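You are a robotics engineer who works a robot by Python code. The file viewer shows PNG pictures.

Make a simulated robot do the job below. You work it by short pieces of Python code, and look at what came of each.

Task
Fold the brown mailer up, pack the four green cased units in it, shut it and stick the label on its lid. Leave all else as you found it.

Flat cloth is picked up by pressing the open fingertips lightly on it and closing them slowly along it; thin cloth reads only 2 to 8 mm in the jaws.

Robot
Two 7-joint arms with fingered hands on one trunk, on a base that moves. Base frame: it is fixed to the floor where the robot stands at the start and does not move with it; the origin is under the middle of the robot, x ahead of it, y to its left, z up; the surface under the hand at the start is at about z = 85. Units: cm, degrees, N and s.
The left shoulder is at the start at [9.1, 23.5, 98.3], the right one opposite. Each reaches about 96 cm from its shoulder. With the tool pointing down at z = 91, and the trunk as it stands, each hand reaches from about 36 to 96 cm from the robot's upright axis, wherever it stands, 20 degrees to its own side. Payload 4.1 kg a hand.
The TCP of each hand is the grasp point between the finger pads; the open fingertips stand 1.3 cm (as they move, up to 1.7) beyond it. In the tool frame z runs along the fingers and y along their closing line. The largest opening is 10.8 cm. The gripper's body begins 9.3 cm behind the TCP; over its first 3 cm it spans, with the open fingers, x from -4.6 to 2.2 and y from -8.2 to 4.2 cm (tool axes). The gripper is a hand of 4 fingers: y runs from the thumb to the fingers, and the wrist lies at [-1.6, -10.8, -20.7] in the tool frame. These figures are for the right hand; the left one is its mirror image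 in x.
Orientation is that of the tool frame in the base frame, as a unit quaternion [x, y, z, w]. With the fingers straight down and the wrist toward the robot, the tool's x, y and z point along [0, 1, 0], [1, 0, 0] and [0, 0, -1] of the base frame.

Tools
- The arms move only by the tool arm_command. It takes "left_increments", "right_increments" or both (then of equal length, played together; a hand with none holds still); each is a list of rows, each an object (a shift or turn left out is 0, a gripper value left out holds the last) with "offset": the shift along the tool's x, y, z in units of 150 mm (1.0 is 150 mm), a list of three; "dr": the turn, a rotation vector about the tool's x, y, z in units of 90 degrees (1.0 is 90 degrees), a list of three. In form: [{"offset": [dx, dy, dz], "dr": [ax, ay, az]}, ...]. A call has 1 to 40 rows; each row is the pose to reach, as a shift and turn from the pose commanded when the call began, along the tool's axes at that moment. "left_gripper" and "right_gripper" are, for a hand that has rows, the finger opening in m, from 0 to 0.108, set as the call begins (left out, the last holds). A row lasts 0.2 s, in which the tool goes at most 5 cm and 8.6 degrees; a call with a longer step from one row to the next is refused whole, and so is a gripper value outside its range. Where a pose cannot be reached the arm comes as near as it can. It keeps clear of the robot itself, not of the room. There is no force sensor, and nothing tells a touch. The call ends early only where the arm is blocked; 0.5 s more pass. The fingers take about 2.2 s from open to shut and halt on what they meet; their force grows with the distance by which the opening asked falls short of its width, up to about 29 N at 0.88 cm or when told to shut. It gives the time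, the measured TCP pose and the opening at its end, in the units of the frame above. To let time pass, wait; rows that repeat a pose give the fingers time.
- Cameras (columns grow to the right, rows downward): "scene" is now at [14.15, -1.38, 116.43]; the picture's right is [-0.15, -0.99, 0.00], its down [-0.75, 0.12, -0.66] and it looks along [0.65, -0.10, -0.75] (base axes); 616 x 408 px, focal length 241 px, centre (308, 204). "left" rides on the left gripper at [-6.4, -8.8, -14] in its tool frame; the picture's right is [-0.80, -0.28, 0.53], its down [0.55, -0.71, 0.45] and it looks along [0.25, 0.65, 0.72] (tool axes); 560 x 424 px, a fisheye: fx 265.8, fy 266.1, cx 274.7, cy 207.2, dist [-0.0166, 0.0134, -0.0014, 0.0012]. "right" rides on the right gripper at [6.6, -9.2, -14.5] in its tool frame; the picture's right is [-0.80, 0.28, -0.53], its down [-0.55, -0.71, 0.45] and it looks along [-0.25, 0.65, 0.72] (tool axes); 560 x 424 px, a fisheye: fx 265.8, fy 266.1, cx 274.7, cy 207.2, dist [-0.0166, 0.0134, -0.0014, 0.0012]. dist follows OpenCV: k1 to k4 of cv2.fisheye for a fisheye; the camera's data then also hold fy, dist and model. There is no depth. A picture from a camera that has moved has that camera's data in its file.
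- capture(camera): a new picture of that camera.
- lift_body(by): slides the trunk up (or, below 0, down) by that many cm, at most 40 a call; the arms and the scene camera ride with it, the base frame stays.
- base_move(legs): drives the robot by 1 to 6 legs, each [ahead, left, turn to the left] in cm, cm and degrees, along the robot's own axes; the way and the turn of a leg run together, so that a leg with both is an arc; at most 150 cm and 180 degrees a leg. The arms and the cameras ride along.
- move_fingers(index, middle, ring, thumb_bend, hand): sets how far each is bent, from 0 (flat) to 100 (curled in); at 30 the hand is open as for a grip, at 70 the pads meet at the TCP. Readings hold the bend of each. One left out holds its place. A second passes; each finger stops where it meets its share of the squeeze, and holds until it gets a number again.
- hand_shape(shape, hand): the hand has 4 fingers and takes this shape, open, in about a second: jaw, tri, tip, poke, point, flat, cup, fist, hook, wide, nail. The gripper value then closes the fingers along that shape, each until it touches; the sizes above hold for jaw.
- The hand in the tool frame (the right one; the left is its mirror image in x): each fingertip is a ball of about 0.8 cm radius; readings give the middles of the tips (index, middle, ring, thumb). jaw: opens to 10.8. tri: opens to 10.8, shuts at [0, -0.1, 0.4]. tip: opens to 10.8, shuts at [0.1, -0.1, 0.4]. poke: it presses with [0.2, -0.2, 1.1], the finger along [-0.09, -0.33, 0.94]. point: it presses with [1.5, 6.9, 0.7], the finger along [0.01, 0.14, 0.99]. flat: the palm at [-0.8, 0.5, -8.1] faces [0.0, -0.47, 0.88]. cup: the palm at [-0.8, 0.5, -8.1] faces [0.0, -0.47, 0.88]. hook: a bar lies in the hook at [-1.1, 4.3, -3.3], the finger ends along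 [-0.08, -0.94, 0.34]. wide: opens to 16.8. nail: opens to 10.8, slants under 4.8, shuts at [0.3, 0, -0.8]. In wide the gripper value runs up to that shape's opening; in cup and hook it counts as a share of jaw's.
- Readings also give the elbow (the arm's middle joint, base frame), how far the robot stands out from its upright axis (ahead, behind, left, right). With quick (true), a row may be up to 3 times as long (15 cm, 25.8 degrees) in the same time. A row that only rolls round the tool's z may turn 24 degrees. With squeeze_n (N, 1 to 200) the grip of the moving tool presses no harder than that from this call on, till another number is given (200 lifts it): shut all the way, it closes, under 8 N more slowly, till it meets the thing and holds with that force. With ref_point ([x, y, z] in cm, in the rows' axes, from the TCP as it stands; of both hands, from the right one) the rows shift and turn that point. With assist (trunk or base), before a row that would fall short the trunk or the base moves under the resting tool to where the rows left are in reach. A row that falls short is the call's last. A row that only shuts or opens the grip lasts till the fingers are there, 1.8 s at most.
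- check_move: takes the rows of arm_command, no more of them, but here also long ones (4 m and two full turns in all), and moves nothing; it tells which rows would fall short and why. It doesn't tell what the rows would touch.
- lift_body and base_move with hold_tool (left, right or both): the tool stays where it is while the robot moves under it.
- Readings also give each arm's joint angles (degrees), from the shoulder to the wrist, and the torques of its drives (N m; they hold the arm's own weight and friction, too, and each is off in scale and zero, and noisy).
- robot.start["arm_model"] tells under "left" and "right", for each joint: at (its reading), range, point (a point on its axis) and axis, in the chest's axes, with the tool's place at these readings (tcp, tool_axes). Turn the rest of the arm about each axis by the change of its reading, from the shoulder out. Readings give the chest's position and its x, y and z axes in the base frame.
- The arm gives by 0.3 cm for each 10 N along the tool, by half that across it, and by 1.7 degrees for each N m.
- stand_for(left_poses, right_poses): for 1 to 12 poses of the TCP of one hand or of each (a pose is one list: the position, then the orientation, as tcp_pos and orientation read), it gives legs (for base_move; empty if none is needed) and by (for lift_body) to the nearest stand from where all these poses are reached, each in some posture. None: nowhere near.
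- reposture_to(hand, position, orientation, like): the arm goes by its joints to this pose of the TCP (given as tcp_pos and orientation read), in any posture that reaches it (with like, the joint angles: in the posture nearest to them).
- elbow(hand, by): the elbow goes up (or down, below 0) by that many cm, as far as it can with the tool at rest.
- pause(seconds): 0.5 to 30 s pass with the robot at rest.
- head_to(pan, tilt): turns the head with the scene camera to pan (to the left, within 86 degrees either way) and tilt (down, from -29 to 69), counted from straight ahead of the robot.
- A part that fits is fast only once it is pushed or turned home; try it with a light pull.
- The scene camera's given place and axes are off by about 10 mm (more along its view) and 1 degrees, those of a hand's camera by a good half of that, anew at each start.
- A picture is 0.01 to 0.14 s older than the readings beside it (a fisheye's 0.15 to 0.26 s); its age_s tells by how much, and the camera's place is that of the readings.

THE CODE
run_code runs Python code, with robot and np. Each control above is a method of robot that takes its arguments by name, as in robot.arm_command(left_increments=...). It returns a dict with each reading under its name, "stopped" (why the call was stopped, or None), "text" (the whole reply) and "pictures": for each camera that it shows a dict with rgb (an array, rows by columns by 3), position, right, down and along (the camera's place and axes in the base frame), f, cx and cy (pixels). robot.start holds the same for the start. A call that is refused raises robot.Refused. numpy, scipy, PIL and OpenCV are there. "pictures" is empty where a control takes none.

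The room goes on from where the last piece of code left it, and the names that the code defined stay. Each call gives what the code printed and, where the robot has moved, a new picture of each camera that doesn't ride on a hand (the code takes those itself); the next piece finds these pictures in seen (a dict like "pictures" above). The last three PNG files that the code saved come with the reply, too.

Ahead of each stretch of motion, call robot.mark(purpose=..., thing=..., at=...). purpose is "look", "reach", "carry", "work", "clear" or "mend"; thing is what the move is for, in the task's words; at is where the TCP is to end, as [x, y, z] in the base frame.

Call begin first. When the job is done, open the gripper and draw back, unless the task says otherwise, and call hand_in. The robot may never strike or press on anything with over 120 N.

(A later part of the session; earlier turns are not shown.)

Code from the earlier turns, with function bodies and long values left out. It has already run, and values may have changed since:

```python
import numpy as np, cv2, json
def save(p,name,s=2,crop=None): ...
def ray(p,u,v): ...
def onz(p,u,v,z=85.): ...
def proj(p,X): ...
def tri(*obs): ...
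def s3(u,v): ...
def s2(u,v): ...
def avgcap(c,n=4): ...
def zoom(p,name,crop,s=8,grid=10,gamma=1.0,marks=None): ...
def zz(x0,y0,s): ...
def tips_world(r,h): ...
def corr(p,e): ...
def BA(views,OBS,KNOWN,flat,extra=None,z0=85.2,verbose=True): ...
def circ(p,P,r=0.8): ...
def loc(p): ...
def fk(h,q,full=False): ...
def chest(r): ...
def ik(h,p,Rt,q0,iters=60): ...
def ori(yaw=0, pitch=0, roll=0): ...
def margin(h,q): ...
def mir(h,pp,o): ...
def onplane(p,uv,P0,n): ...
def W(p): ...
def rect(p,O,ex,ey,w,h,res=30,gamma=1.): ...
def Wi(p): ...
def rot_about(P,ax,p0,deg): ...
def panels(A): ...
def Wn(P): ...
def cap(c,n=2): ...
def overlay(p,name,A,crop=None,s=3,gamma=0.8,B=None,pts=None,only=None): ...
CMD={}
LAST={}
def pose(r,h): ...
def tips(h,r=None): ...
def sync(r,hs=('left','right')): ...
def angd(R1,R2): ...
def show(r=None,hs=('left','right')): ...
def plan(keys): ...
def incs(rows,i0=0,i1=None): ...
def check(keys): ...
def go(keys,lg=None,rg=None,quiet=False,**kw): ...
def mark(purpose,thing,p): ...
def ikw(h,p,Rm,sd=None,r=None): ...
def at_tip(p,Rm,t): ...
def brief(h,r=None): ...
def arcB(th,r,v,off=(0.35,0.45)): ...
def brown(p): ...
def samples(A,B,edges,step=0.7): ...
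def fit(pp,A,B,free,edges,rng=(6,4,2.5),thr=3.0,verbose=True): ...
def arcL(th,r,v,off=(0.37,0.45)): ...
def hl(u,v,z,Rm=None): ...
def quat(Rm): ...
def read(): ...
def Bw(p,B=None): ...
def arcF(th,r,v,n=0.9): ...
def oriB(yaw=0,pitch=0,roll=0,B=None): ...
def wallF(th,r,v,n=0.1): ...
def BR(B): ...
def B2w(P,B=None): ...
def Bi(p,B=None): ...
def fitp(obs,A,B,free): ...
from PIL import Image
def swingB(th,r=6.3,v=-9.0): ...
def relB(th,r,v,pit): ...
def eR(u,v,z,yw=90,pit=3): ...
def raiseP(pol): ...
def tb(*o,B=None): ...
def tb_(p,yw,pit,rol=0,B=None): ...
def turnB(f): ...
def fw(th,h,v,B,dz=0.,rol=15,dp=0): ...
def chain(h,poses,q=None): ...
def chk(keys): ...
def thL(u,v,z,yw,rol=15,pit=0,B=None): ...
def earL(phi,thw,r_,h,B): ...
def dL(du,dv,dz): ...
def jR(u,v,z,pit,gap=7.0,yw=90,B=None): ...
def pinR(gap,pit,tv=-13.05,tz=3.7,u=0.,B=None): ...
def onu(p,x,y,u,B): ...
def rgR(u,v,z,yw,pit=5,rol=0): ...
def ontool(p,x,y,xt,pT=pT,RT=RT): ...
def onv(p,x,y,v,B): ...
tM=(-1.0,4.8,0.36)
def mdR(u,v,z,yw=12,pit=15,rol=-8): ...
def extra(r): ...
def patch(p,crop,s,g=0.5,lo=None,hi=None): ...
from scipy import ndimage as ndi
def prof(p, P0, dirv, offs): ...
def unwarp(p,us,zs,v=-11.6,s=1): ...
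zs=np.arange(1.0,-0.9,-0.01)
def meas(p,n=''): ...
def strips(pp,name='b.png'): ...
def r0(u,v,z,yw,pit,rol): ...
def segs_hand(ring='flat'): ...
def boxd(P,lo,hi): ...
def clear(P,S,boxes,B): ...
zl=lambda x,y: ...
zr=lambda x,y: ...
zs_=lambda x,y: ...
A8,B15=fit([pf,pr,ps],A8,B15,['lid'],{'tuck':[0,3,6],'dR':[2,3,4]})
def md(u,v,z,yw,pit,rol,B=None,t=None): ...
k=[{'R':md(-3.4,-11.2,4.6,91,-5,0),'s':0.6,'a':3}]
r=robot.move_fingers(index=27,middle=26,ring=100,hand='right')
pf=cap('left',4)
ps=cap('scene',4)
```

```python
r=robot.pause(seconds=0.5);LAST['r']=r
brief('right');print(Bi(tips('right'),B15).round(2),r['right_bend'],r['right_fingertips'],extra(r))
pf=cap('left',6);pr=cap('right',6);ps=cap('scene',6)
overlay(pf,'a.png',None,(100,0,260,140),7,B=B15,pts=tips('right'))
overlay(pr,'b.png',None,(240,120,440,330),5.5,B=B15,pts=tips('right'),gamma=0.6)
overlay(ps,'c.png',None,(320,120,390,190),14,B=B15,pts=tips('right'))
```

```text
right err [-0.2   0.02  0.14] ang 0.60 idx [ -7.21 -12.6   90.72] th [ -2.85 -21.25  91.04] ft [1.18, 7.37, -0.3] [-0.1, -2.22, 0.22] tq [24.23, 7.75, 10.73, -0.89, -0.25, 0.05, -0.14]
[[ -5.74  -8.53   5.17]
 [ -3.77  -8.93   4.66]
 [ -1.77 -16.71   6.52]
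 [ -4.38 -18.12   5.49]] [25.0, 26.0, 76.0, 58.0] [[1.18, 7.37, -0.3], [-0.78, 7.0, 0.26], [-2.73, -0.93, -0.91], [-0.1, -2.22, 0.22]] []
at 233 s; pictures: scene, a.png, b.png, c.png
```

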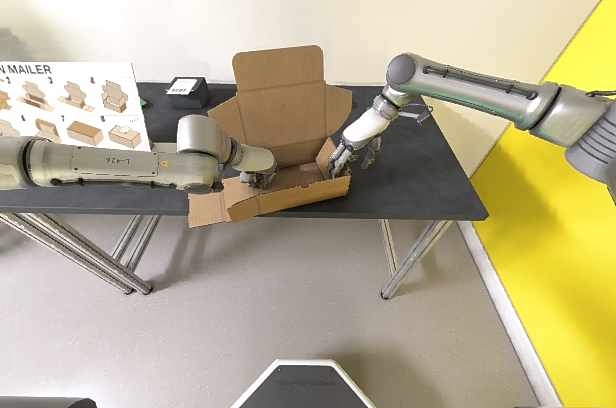

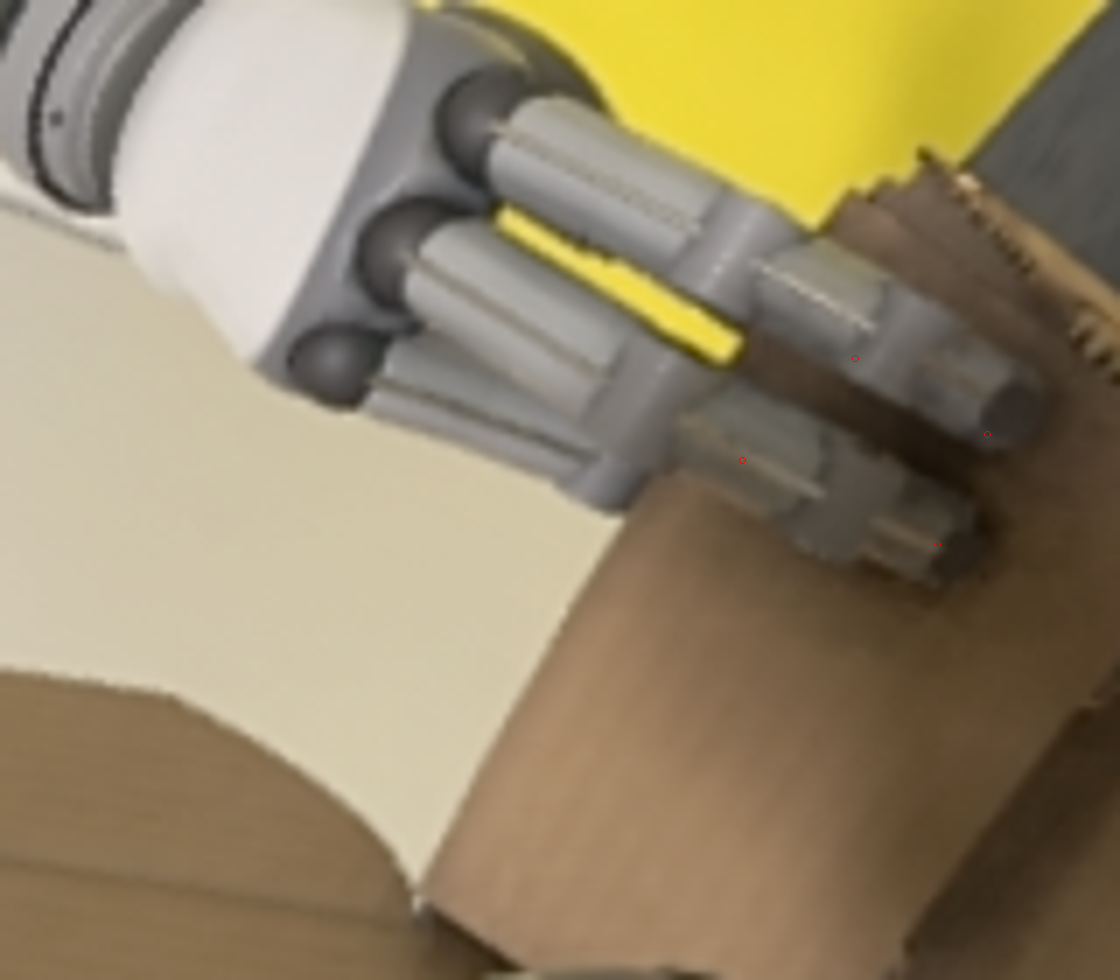

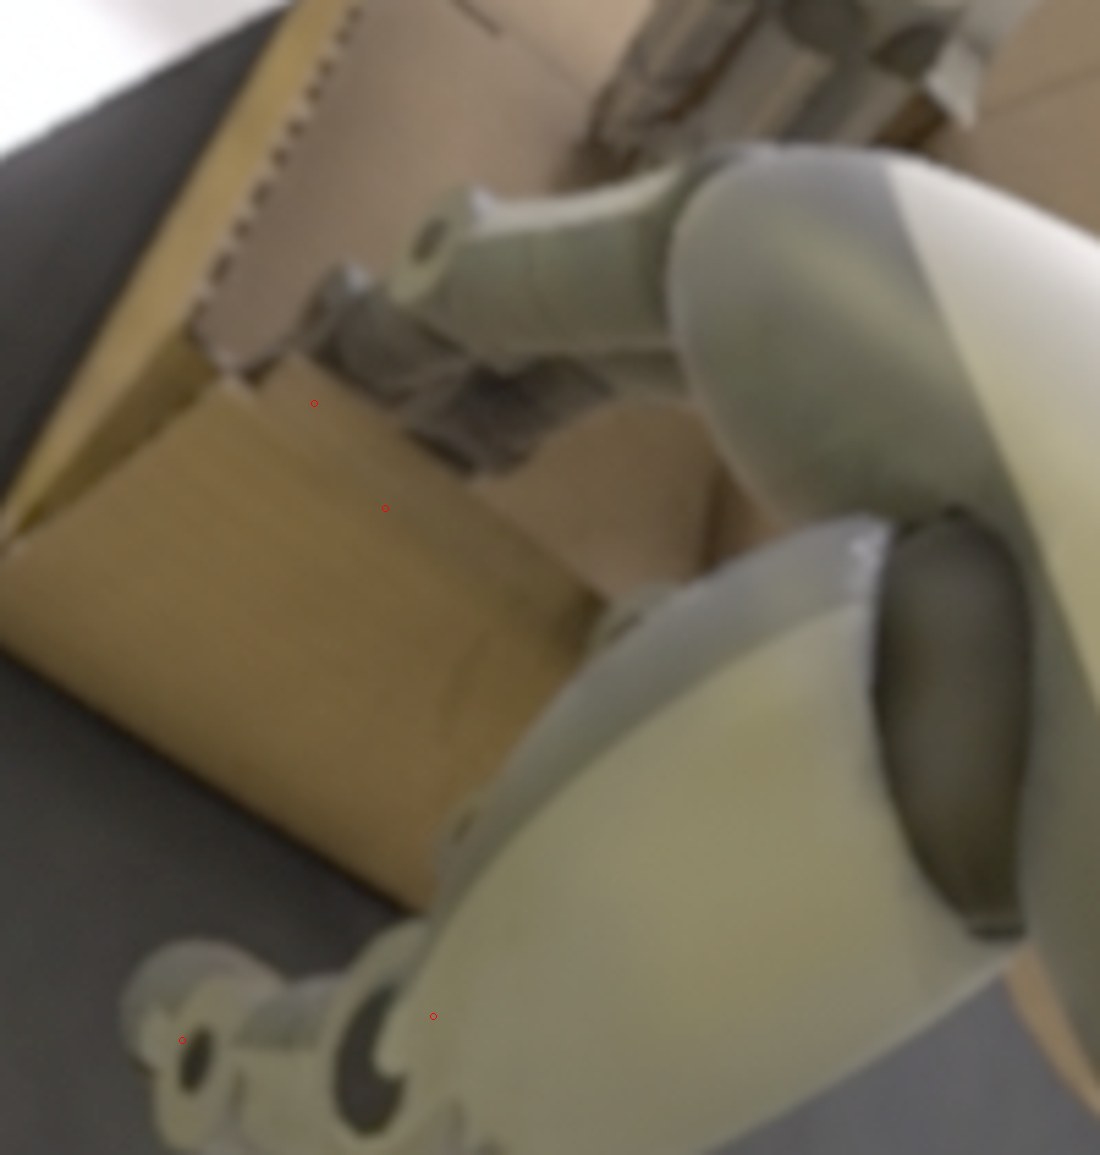

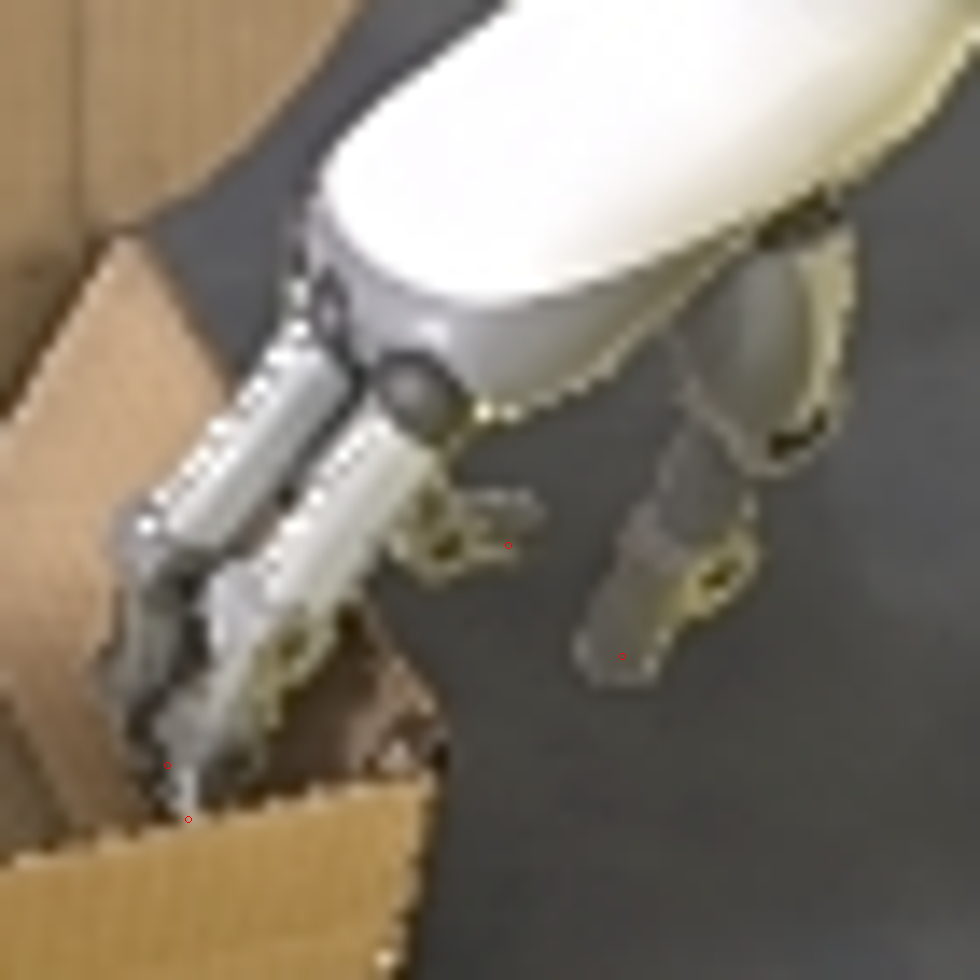

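```python
k=[{'R':md(-2.8,-11.75,5.2,91,-9,0),'s':0.8,'a':4}]
print(chk(k))
r=go(k,quiet=True)
r=robot.move_fingers(index=33,middle=33,ring=100,hand='right');LAST['r']=r
r=robot.pause(seconds=0.6);LAST['r']=r
brief('right');print(Bi(tips('right'),B15).round(2),r['right_bend'],r['right_fingertips'],extra(r))
pf=cap('left',6);pr=cap('right',6);ps=cap('scene',6)
overlay(pf,'a.png',A8,(100,0,400,260),4,B=B15,pts=tips('right'))
overlay(pr,'b.png',None,(240,120,440,330),5.5,B=B15,pts=tips('right'),gamma=0.6)
overlay(ps,'c.png',None,(320,120,390,190),14,B=B15,pts=tips('right'))
```

```text
OK
right err [-0.    0.27  0.06] ang 0.20 idx [ -5.09 -14.35  90.57] th [ -1.92 -21.26  92.05] ft [0.58, 5.49, 0.5] [-0.1, -2.22, 0.22] tq [24.59, 10.88, 10.24, -2.06, -1.06, -0.74, -0.14]
[[ -4.29 -10.86   5.02]
 [ -2.76 -10.94   5.15]
 [ -1.18 -17.75  11.72]
 [ -3.5  -18.42   6.5 ]] [34.0, 36.0, 92.0, 58.0] [[0.58, 5.49, 0.5], [-0.95, 5.37, 0.39], [-2.44, -2.41, -5.03], [-0.1, -2.22, 0.22]] []
at 236 s; pictures: scene, a.png, b.png, c.png
```

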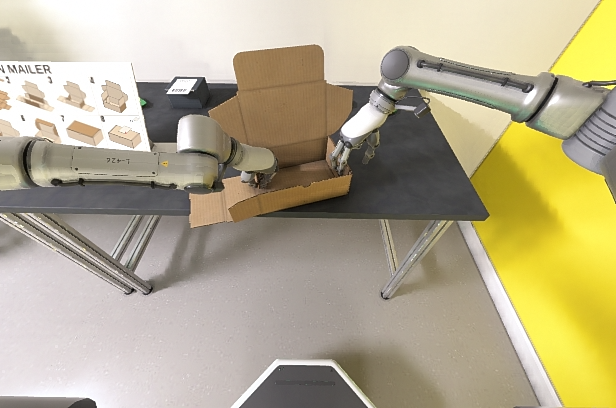

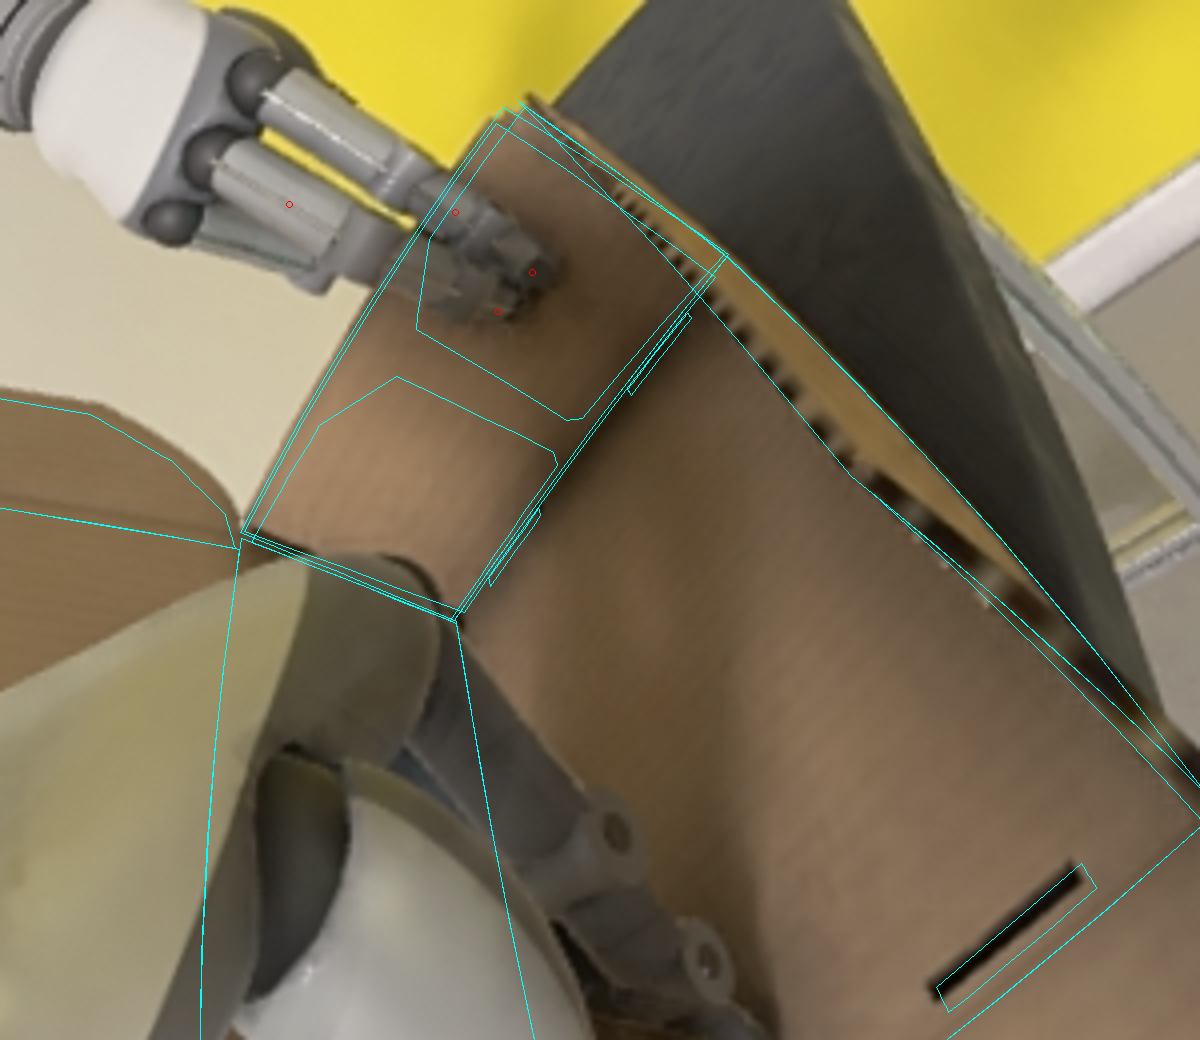

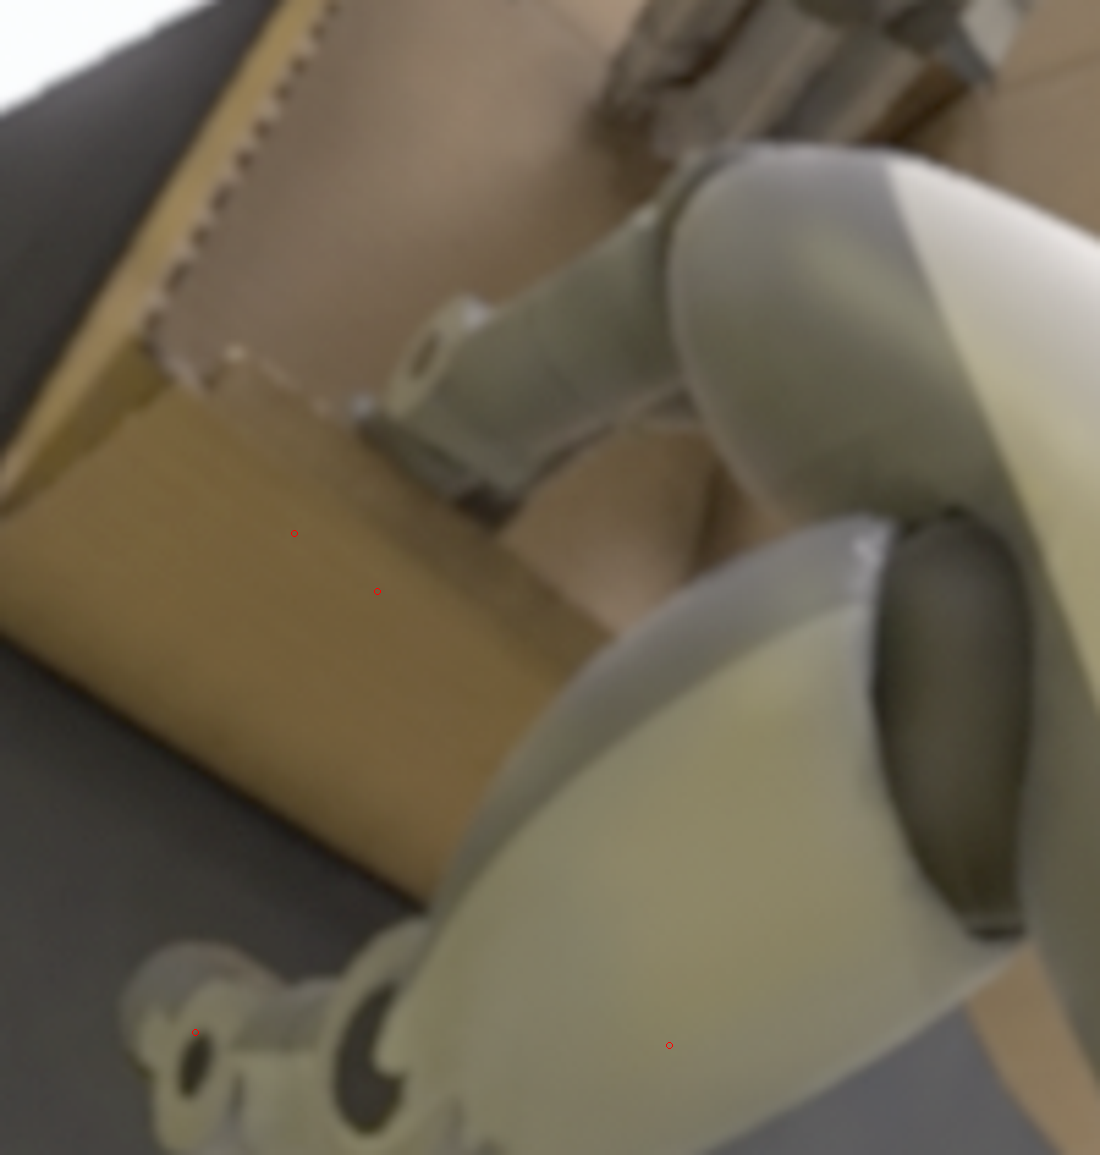

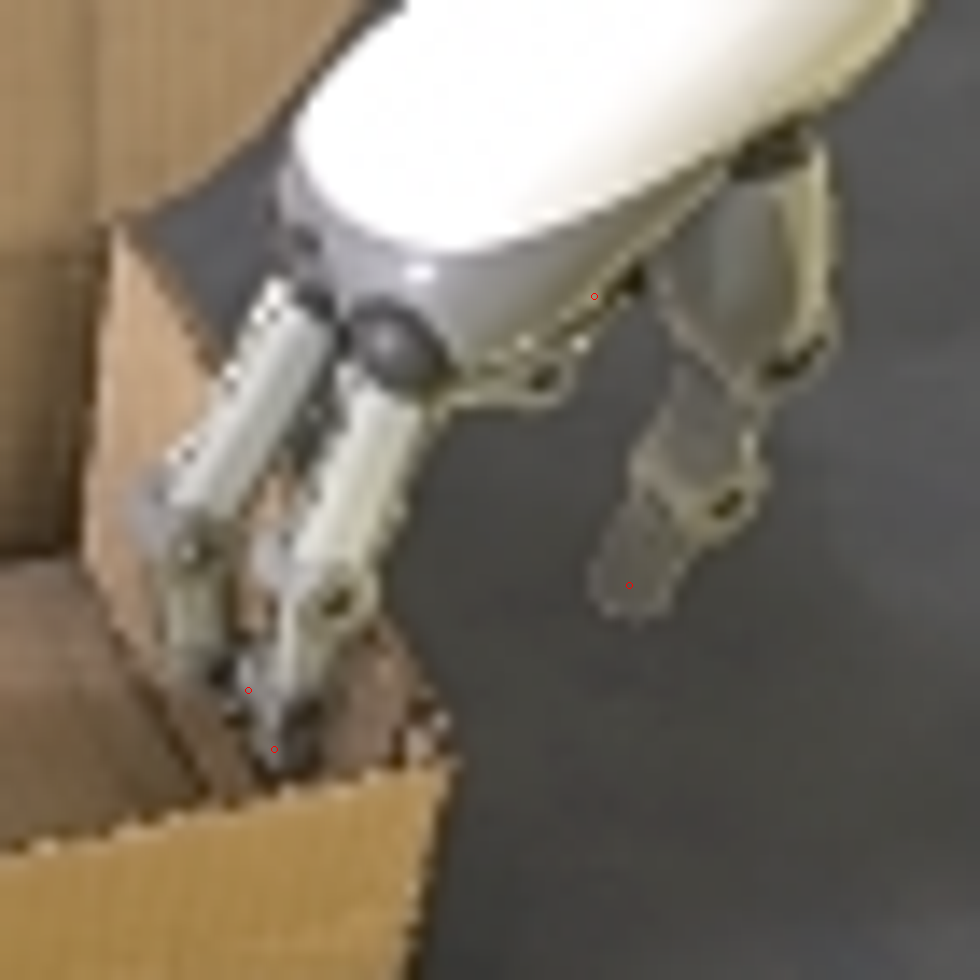

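```python
tW=(-1,0.8,0.4)
print(Bi(CMD['right'][0]+CMD['right'][1]@np.array(tW),B15))
mark('work','brown mailer: right inner wall',md(-2.6,-12.1,5.5,90,-4,0,t=tW)[0])
r=go([{'R':md(-2.6,-14.7,5.8,90,-7,0,t=tW),'s':0.8,'a':4}],quiet=True,squeeze_n=10)
r=robot.move_fingers(index=72,middle=72,hand='right');LAST['r']=r
brief('right');print(Bi(tips('right'),B15).round(2),r['right_bend'],r['right_fingertips'],extra(r))
r=go([{'R':md(-2.6,-13.4,5.6,90,-5,0,t=tW),'s':0.4,'a':4}],quiet=True)
brief('right');print(Bi(tips('right'),B15).round(2),r['right_bend'],r['right_fingertips'],extra(r))
pf=cap('left',4);ps=cap('scene',4)
overlay(pf,'a.png',A8,(100,0,400,260),4,B=B15,pts=tips('right'))
overlay(ps,'c.png',None,(320,120,390,190),14,B=B15,pts=tips('right'))
```

```text
[ -2.73 -15.71   5.79]
right err [-0.09  0.06  0.05] ang 0.41 idx [ -5.54 -13.93  90.62] th [ -2.26 -20.5   91.93] ft [0.94, 5.15, 0.67] [-0.1, -2.22, 0.22] tq [23.88, 9.61, 10.62, -1.17, -0.65, -0.3, -0.1]
[[ -4.59 -10.32   5.07]
 [ -3.05 -10.37   5.3 ]
 [ -1.11 -16.27  12.8 ]
 [ -3.57 -17.59   6.38]] [37.0, 38.0, 97.0, 58.0] [[0.94, 5.15, 0.67], [-0.6, 5.08, 0.45], [-2.58, -1.65, -6.3], [-0.1, -2.22, 0.22]] []
right err [-0.03  0.04  0.06] ang 0.30 idx [ -6.02 -13.4   90.76] th [ -2.61 -19.31  91.66] ft [1.27, 4.52, 0.51] [-0.1, -2.22, 0.22] tq [24.31, 7.79, 10.33, -1.04, -0.43, -0.13, -0.05]
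[[ -4.87  -9.66   5.21]
 [ -3.12  -9.77   5.29]
 [ -1.01 -14.68  12.93]
 [ -3.52 -16.35   6.11]] [41.0, 43.0, 99.0, 58.0] [[1.27, 4.52, 0.51], [-0.48, 4.41, 0.44], [-2.62, -1.16, -6.72], [-0.1, -2.22, 0.22]] []
at 239 s; pictures: scene, a.png, c.png
```

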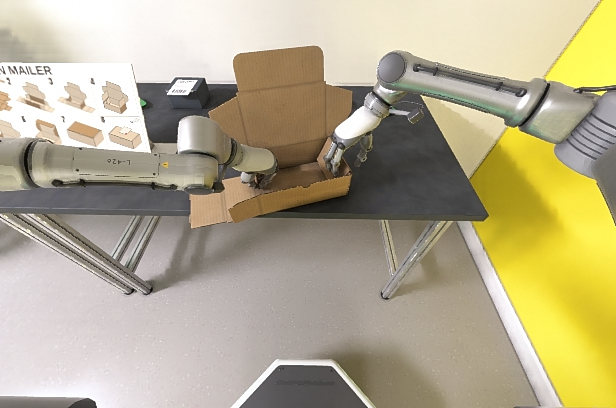

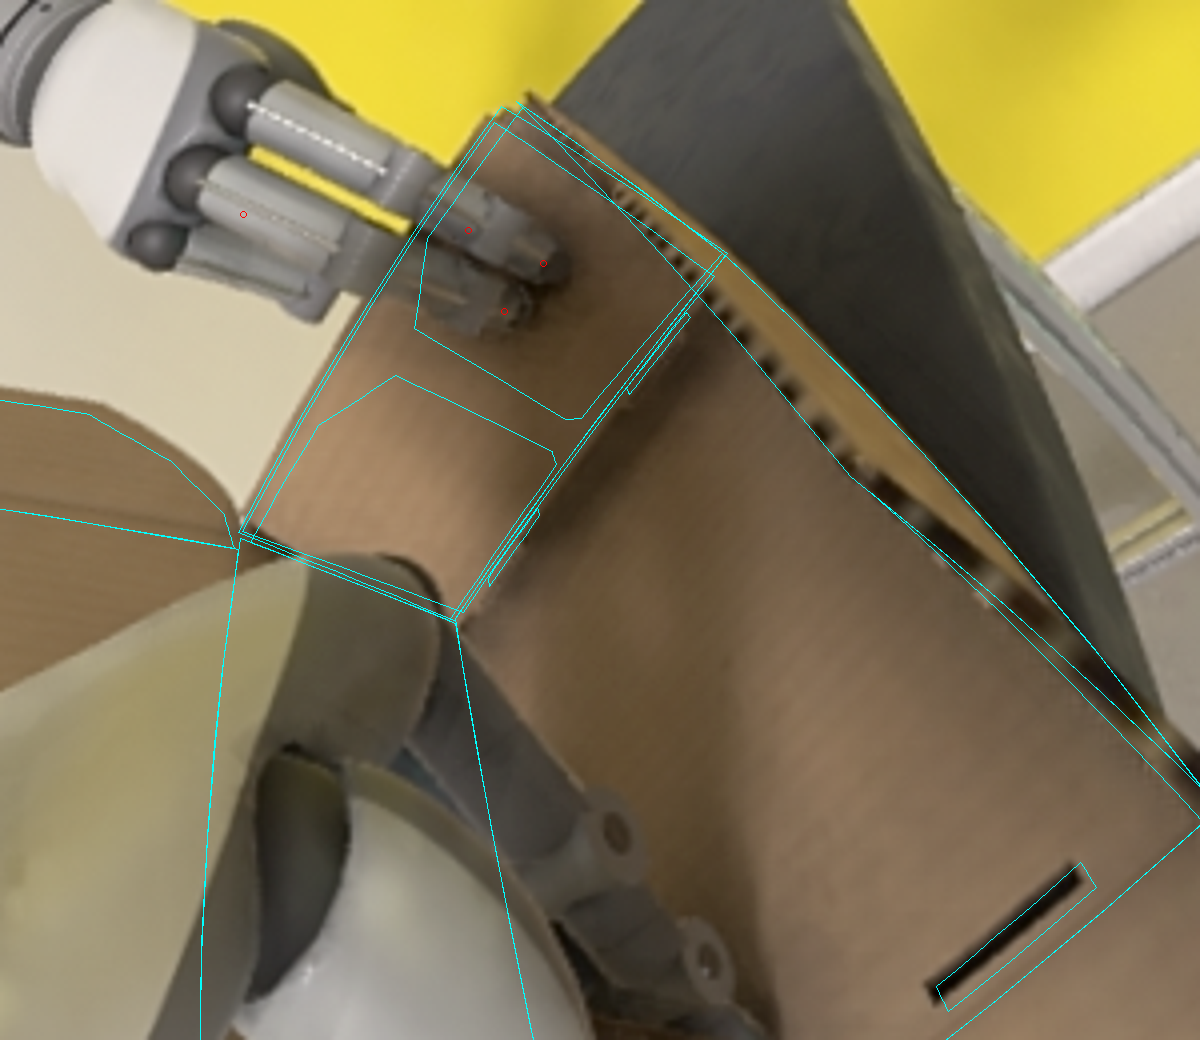

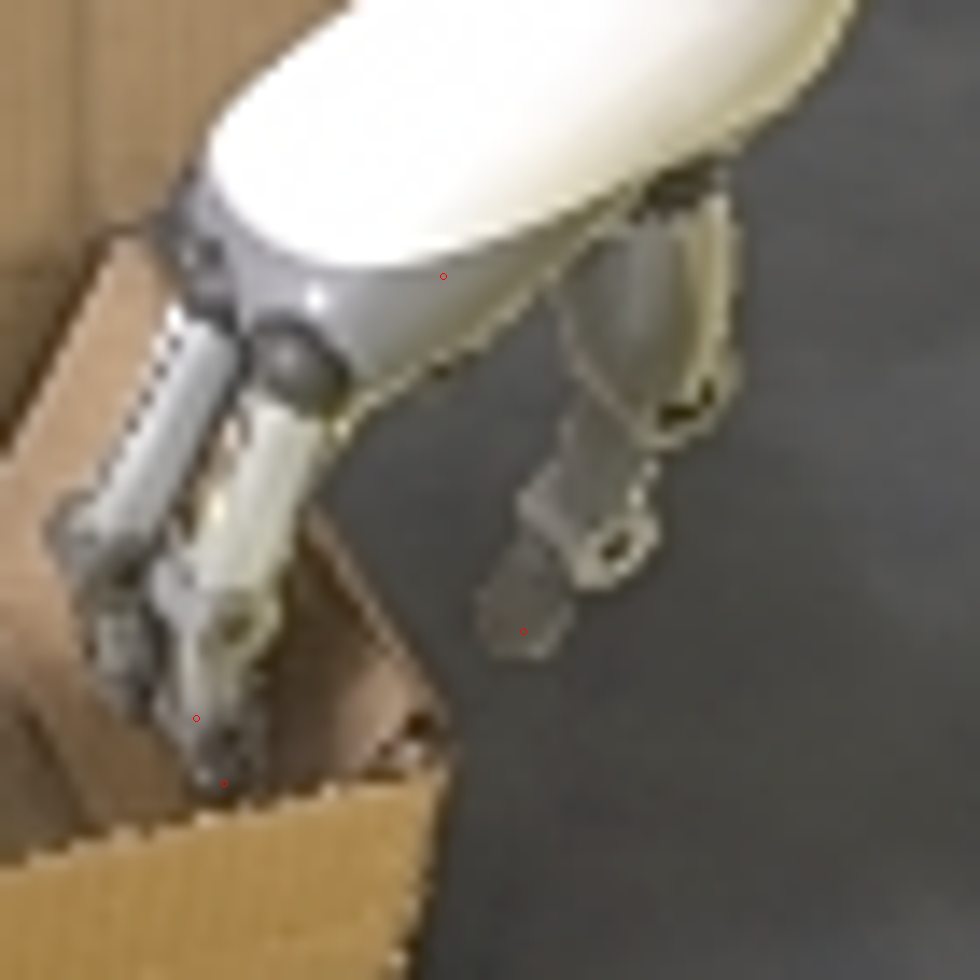

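```python
r=go([{'R':md(-2.4,-12.15,5.5,90,-4,0,t=tW),'s':0.4,'a':4}],quiet=True,squeeze_n=22)
r=robot.move_fingers(index=72,middle=72,thumb_bend=69,hand='right');LAST['r']=r
r=robot.pause(seconds=1.0);LAST['r']=r
brief('right');print(Bi(tips('right'),B15).round(2),r['right_bend'],r['right_fingertips'],extra(r))
pf=cap('left',4);ps=cap('scene',4);pr=cap('right',4)
overlay(pf,'a.png',A8,(100,0,400,260),4,B=B15,pts=tips('right'))
overlay(pr,'b.png',None,(240,120,440,330),5.5,B=B15,pts=tips('right'),gamma=0.6)
overlay(ps,'c.png',None,(320,120,390,190),14,B=B15,pts=tips('right'))
```

```text
right err [-0.21  0.03 -0.  ] ang 0.34 idx [ -5.85 -14.36  90.7 ] th [ -3.59 -16.94  91.23] ft [1.44, 2.24, 0.64] [0.11, -0.95, 0.34] tq [24.7, 9.31, 10.9, -1.5, -0.87, -0.03, -0.13]
[[ -5.01 -10.62   5.15]
 [ -2.4  -10.66   4.99]
 [ -0.94 -13.49  12.82]
 [ -3.7  -13.79   5.68]] [57.0, 57.0, 100.0, 70.0] [[1.44, 2.24, 0.64], [-1.17, 2.23, 0.8], [-2.65, -1.13, -6.81], [0.11, -0.95, 0.34]] []
at 243 s; pictures: scene, a.png, b.png, c.png
```

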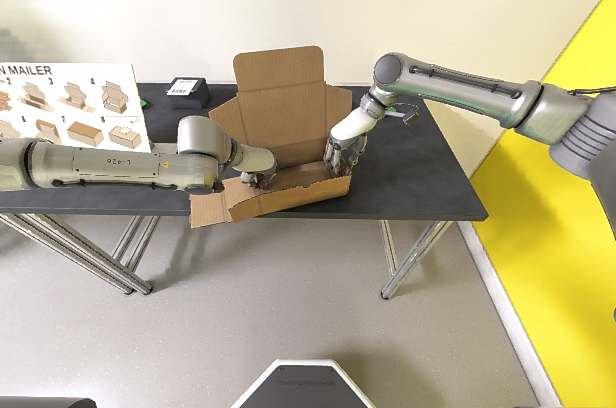

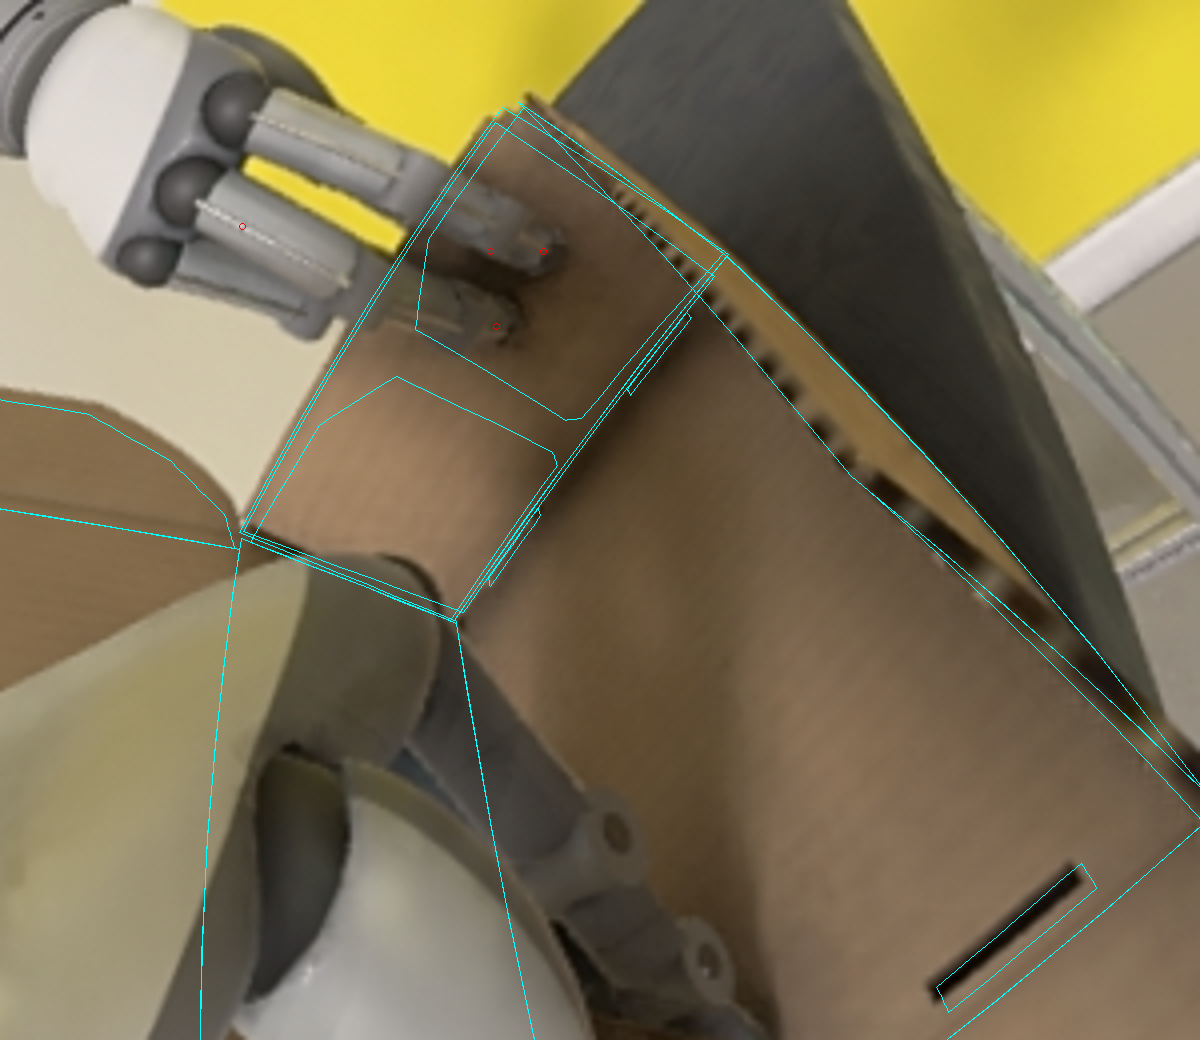

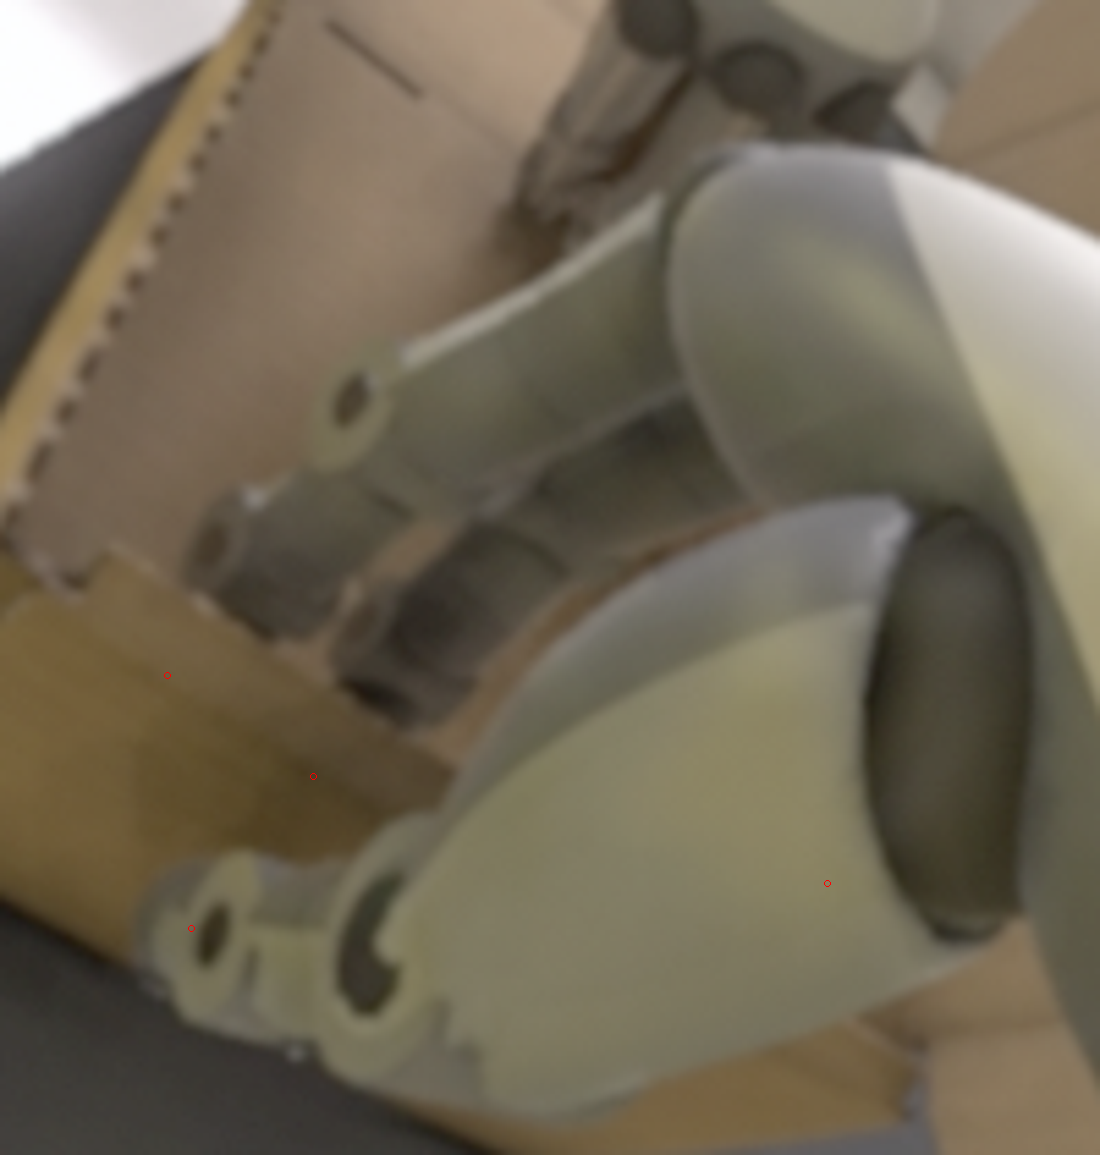

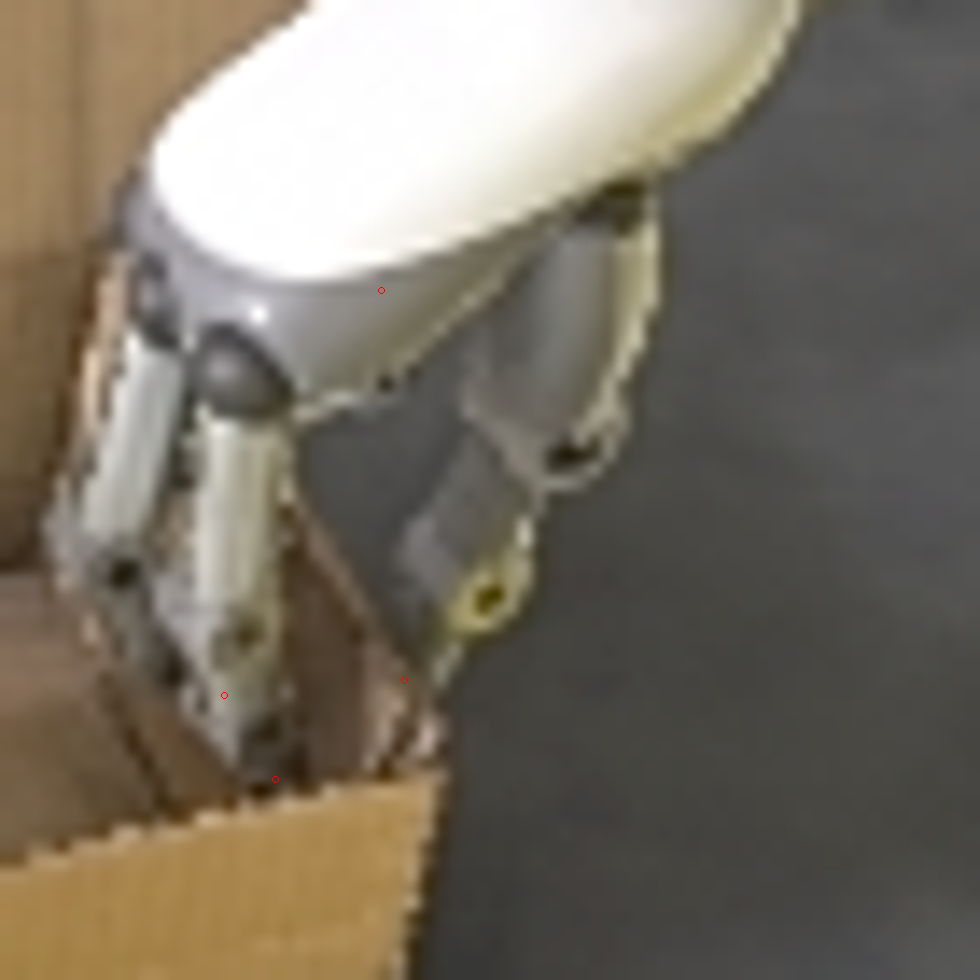

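```python
r=go([{'R':md(-2.4,-11.65,5.4,90,-4,0,t=tW),'s':0.3},{'R':md(-2.4,-11.65,5.4,90,-4,0,t=tW),'n':4},{'R':md(-2.4,-11.65,3.8,90,-4,0,t=tW),'s':0.4}],quiet=True,squeeze_n=200)
brief('right');print(Bi(tips('right'),B15).round(2),r['right_bend'],r['right_fingertips'],extra(r))
pf=cap('left',6);ps=cap('scene',4);pr=cap('right',4)
overlay(pf,'a.png',None,(130,0,300,170),6,B=B15)
overlay(ps,'c.png',None,(320,120,390,190),14,B=B15,pts=tips('right'))
def unw(p,B,us,zs,v):
    g=p['rgb'].astype(float).mean(2)
    U,Z=np.meshgrid(us,zs);P=np.stack([U.ravel(),np.full(U.size,v),Z.ravel()],1)
    uv=proj(p,Wn(Bw(P,B)))
    return ndi.map_coordinates(g,[uv[:,1],uv[:,0]],order=3).reshape(U.shape)
us2=np.arange(7.6,-7.6,-0.01)
def strips2(pp,B,v=-11.5,name='b.png',hi=95):
    rows_=[]
    for p in pp:
        a=unw(p,B,us2,zs,v);a=np.clip((a-15)/(hi-15),0,1)**0.7*255
        a[100,::10]=255;a[-2:]=255;rows_.append(a)
    Image.fromarray(np.vstack(rows_).astype(np.uint8)).save(name)
strips2([pf],B15);pg=pf
```

```text
right err [-0.04  0.1   0.38] ang 0.50 idx [ -5.46 -14.54  89.47] th [ -3.58 -16.4   89.9 ] ft [1.31, 1.43, 0.61] [0.11, -0.95, 0.34] tq [21.1, 8.88, 8.34, -1.27, -1.02, -0.22, -0.16]
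[[ -4.71 -10.92   3.92]
 [ -2.24 -11.     3.87]
 [ -0.74 -12.84  11.62]
 [ -3.52 -13.29   4.35]] [62.0, 63.0, 100.0, 69.0] [[1.31, 1.43, 0.61], [-1.16, 1.37, 0.68], [-2.71, -0.97, -6.92], [0.11, -0.95, 0.34]] []
at 246 s; pictures: scene, a.png, c.png, b.png
```

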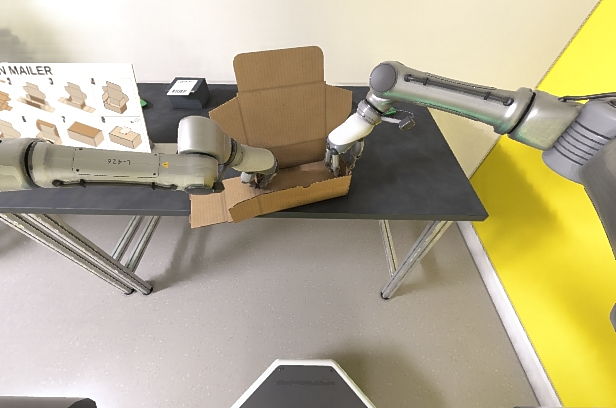

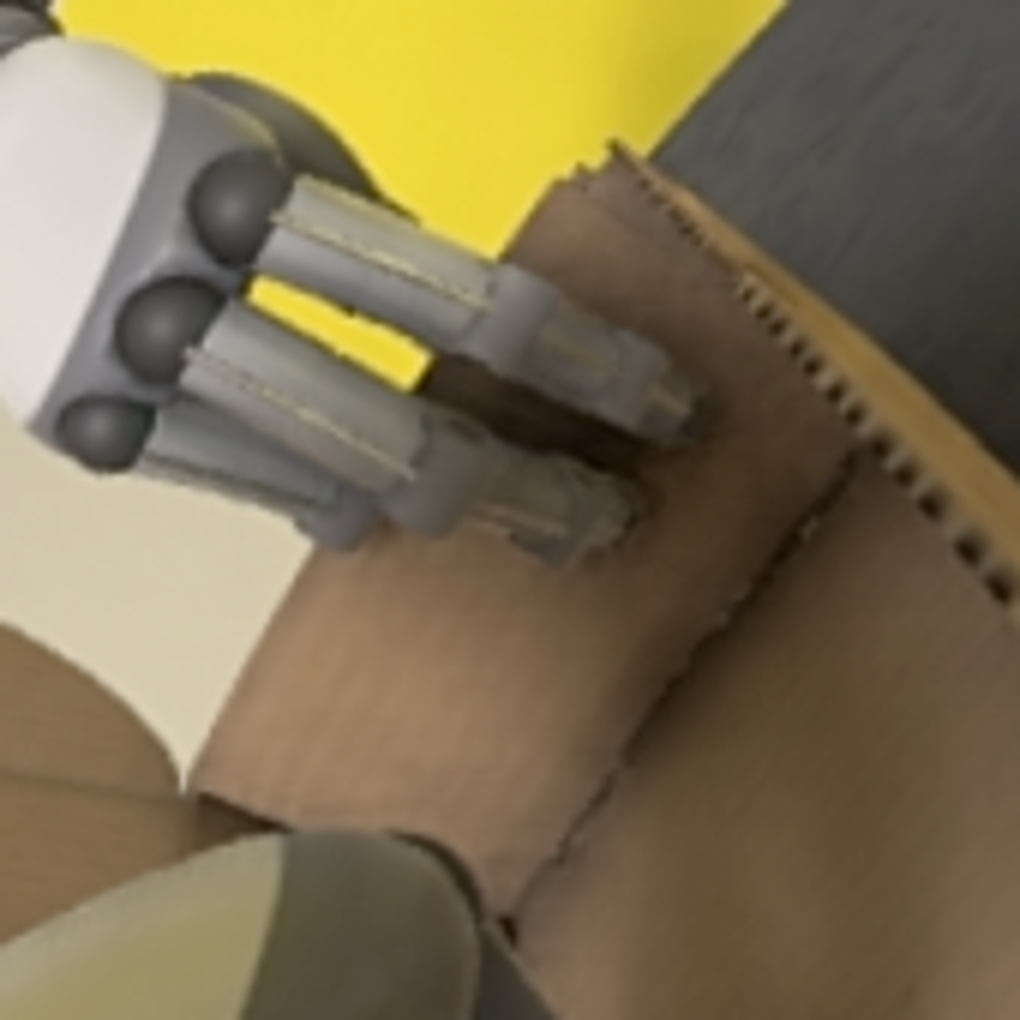

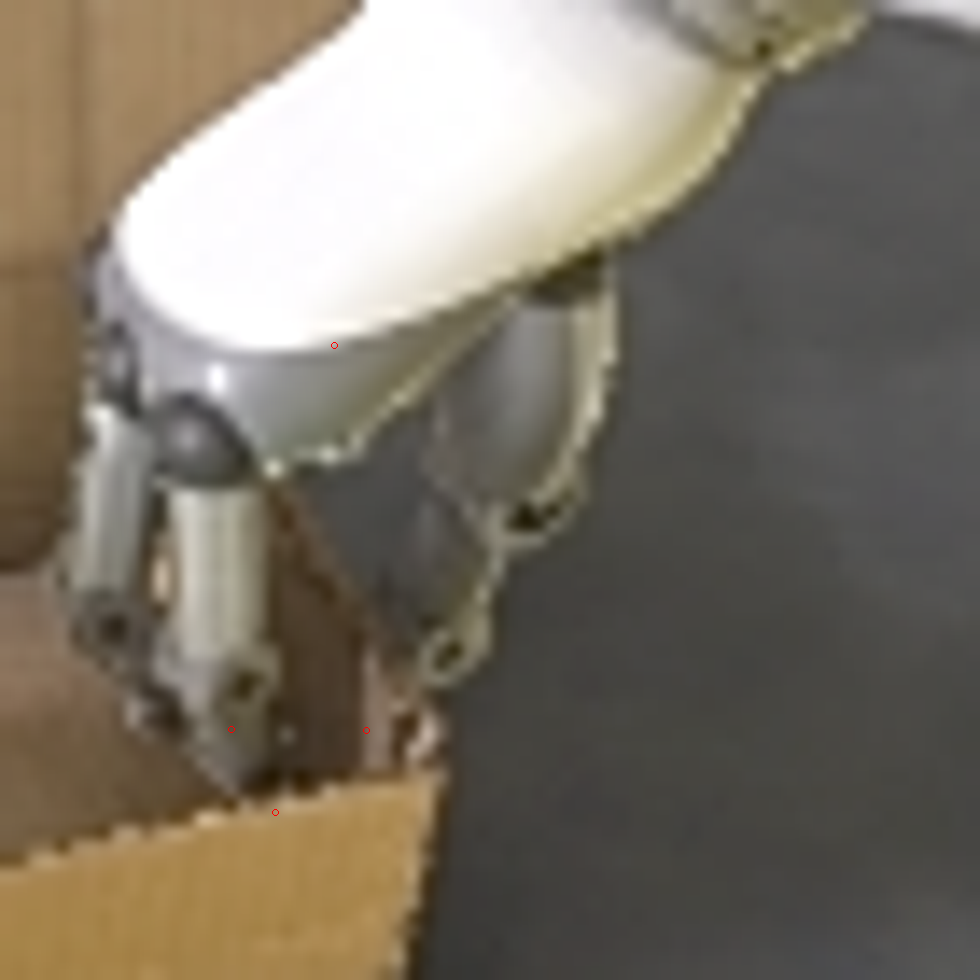

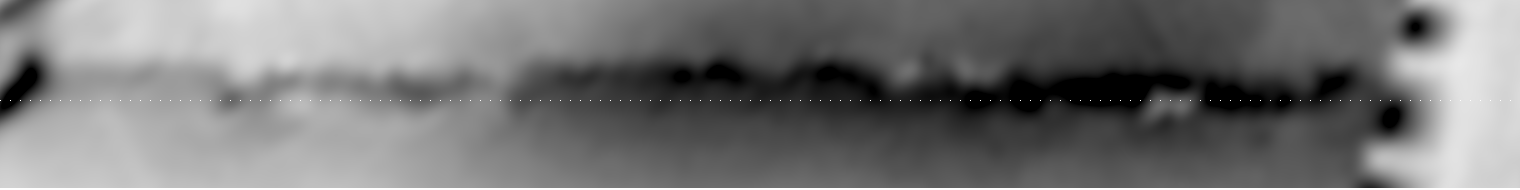

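```python
r=go([{'R':md(-2.4,-11.75,2.2,90,-4,0,t=tW),'s':0.4}],quiet=True)
brief('right');print(Bi(tips('right'),B15).round(2),r['right_bend'],r['right_fingertips'],extra(r))
ph=cap('left',6);ps=cap('scene',4);pr=cap('right',4)
overlay(ph,'a.png',None,(130,0,300,170),6,B=B15)
strips2([pg,ph],B15,hi=110)
```

```text
right err [0.08 0.51 1.47] ang 1.60 idx [ -5.11 -14.47  89.06] th [ -3.26 -16.25  89.4 ] ft [1.2, 1.15, 0.49] [0.02, -1.15, 0.36] tq [9.72, 10.25, -0.41, -4.77, -2.0, -1.48, -0.06]
[[ -4.35 -10.96   3.51]
 [ -1.96 -11.11   3.4 ]
 [ -0.68 -12.46  11.37]
 [ -3.16 -13.24   3.85]] [66.0, 66.0, 100.0, 70.0] [[1.2, 1.15, 0.49], [-1.18, 1.01, 0.68], [-2.67, -0.94, -7.13], [0.02, -1.15, 0.36]] []
at 247 s; pictures: scene, a.png, b.png
```

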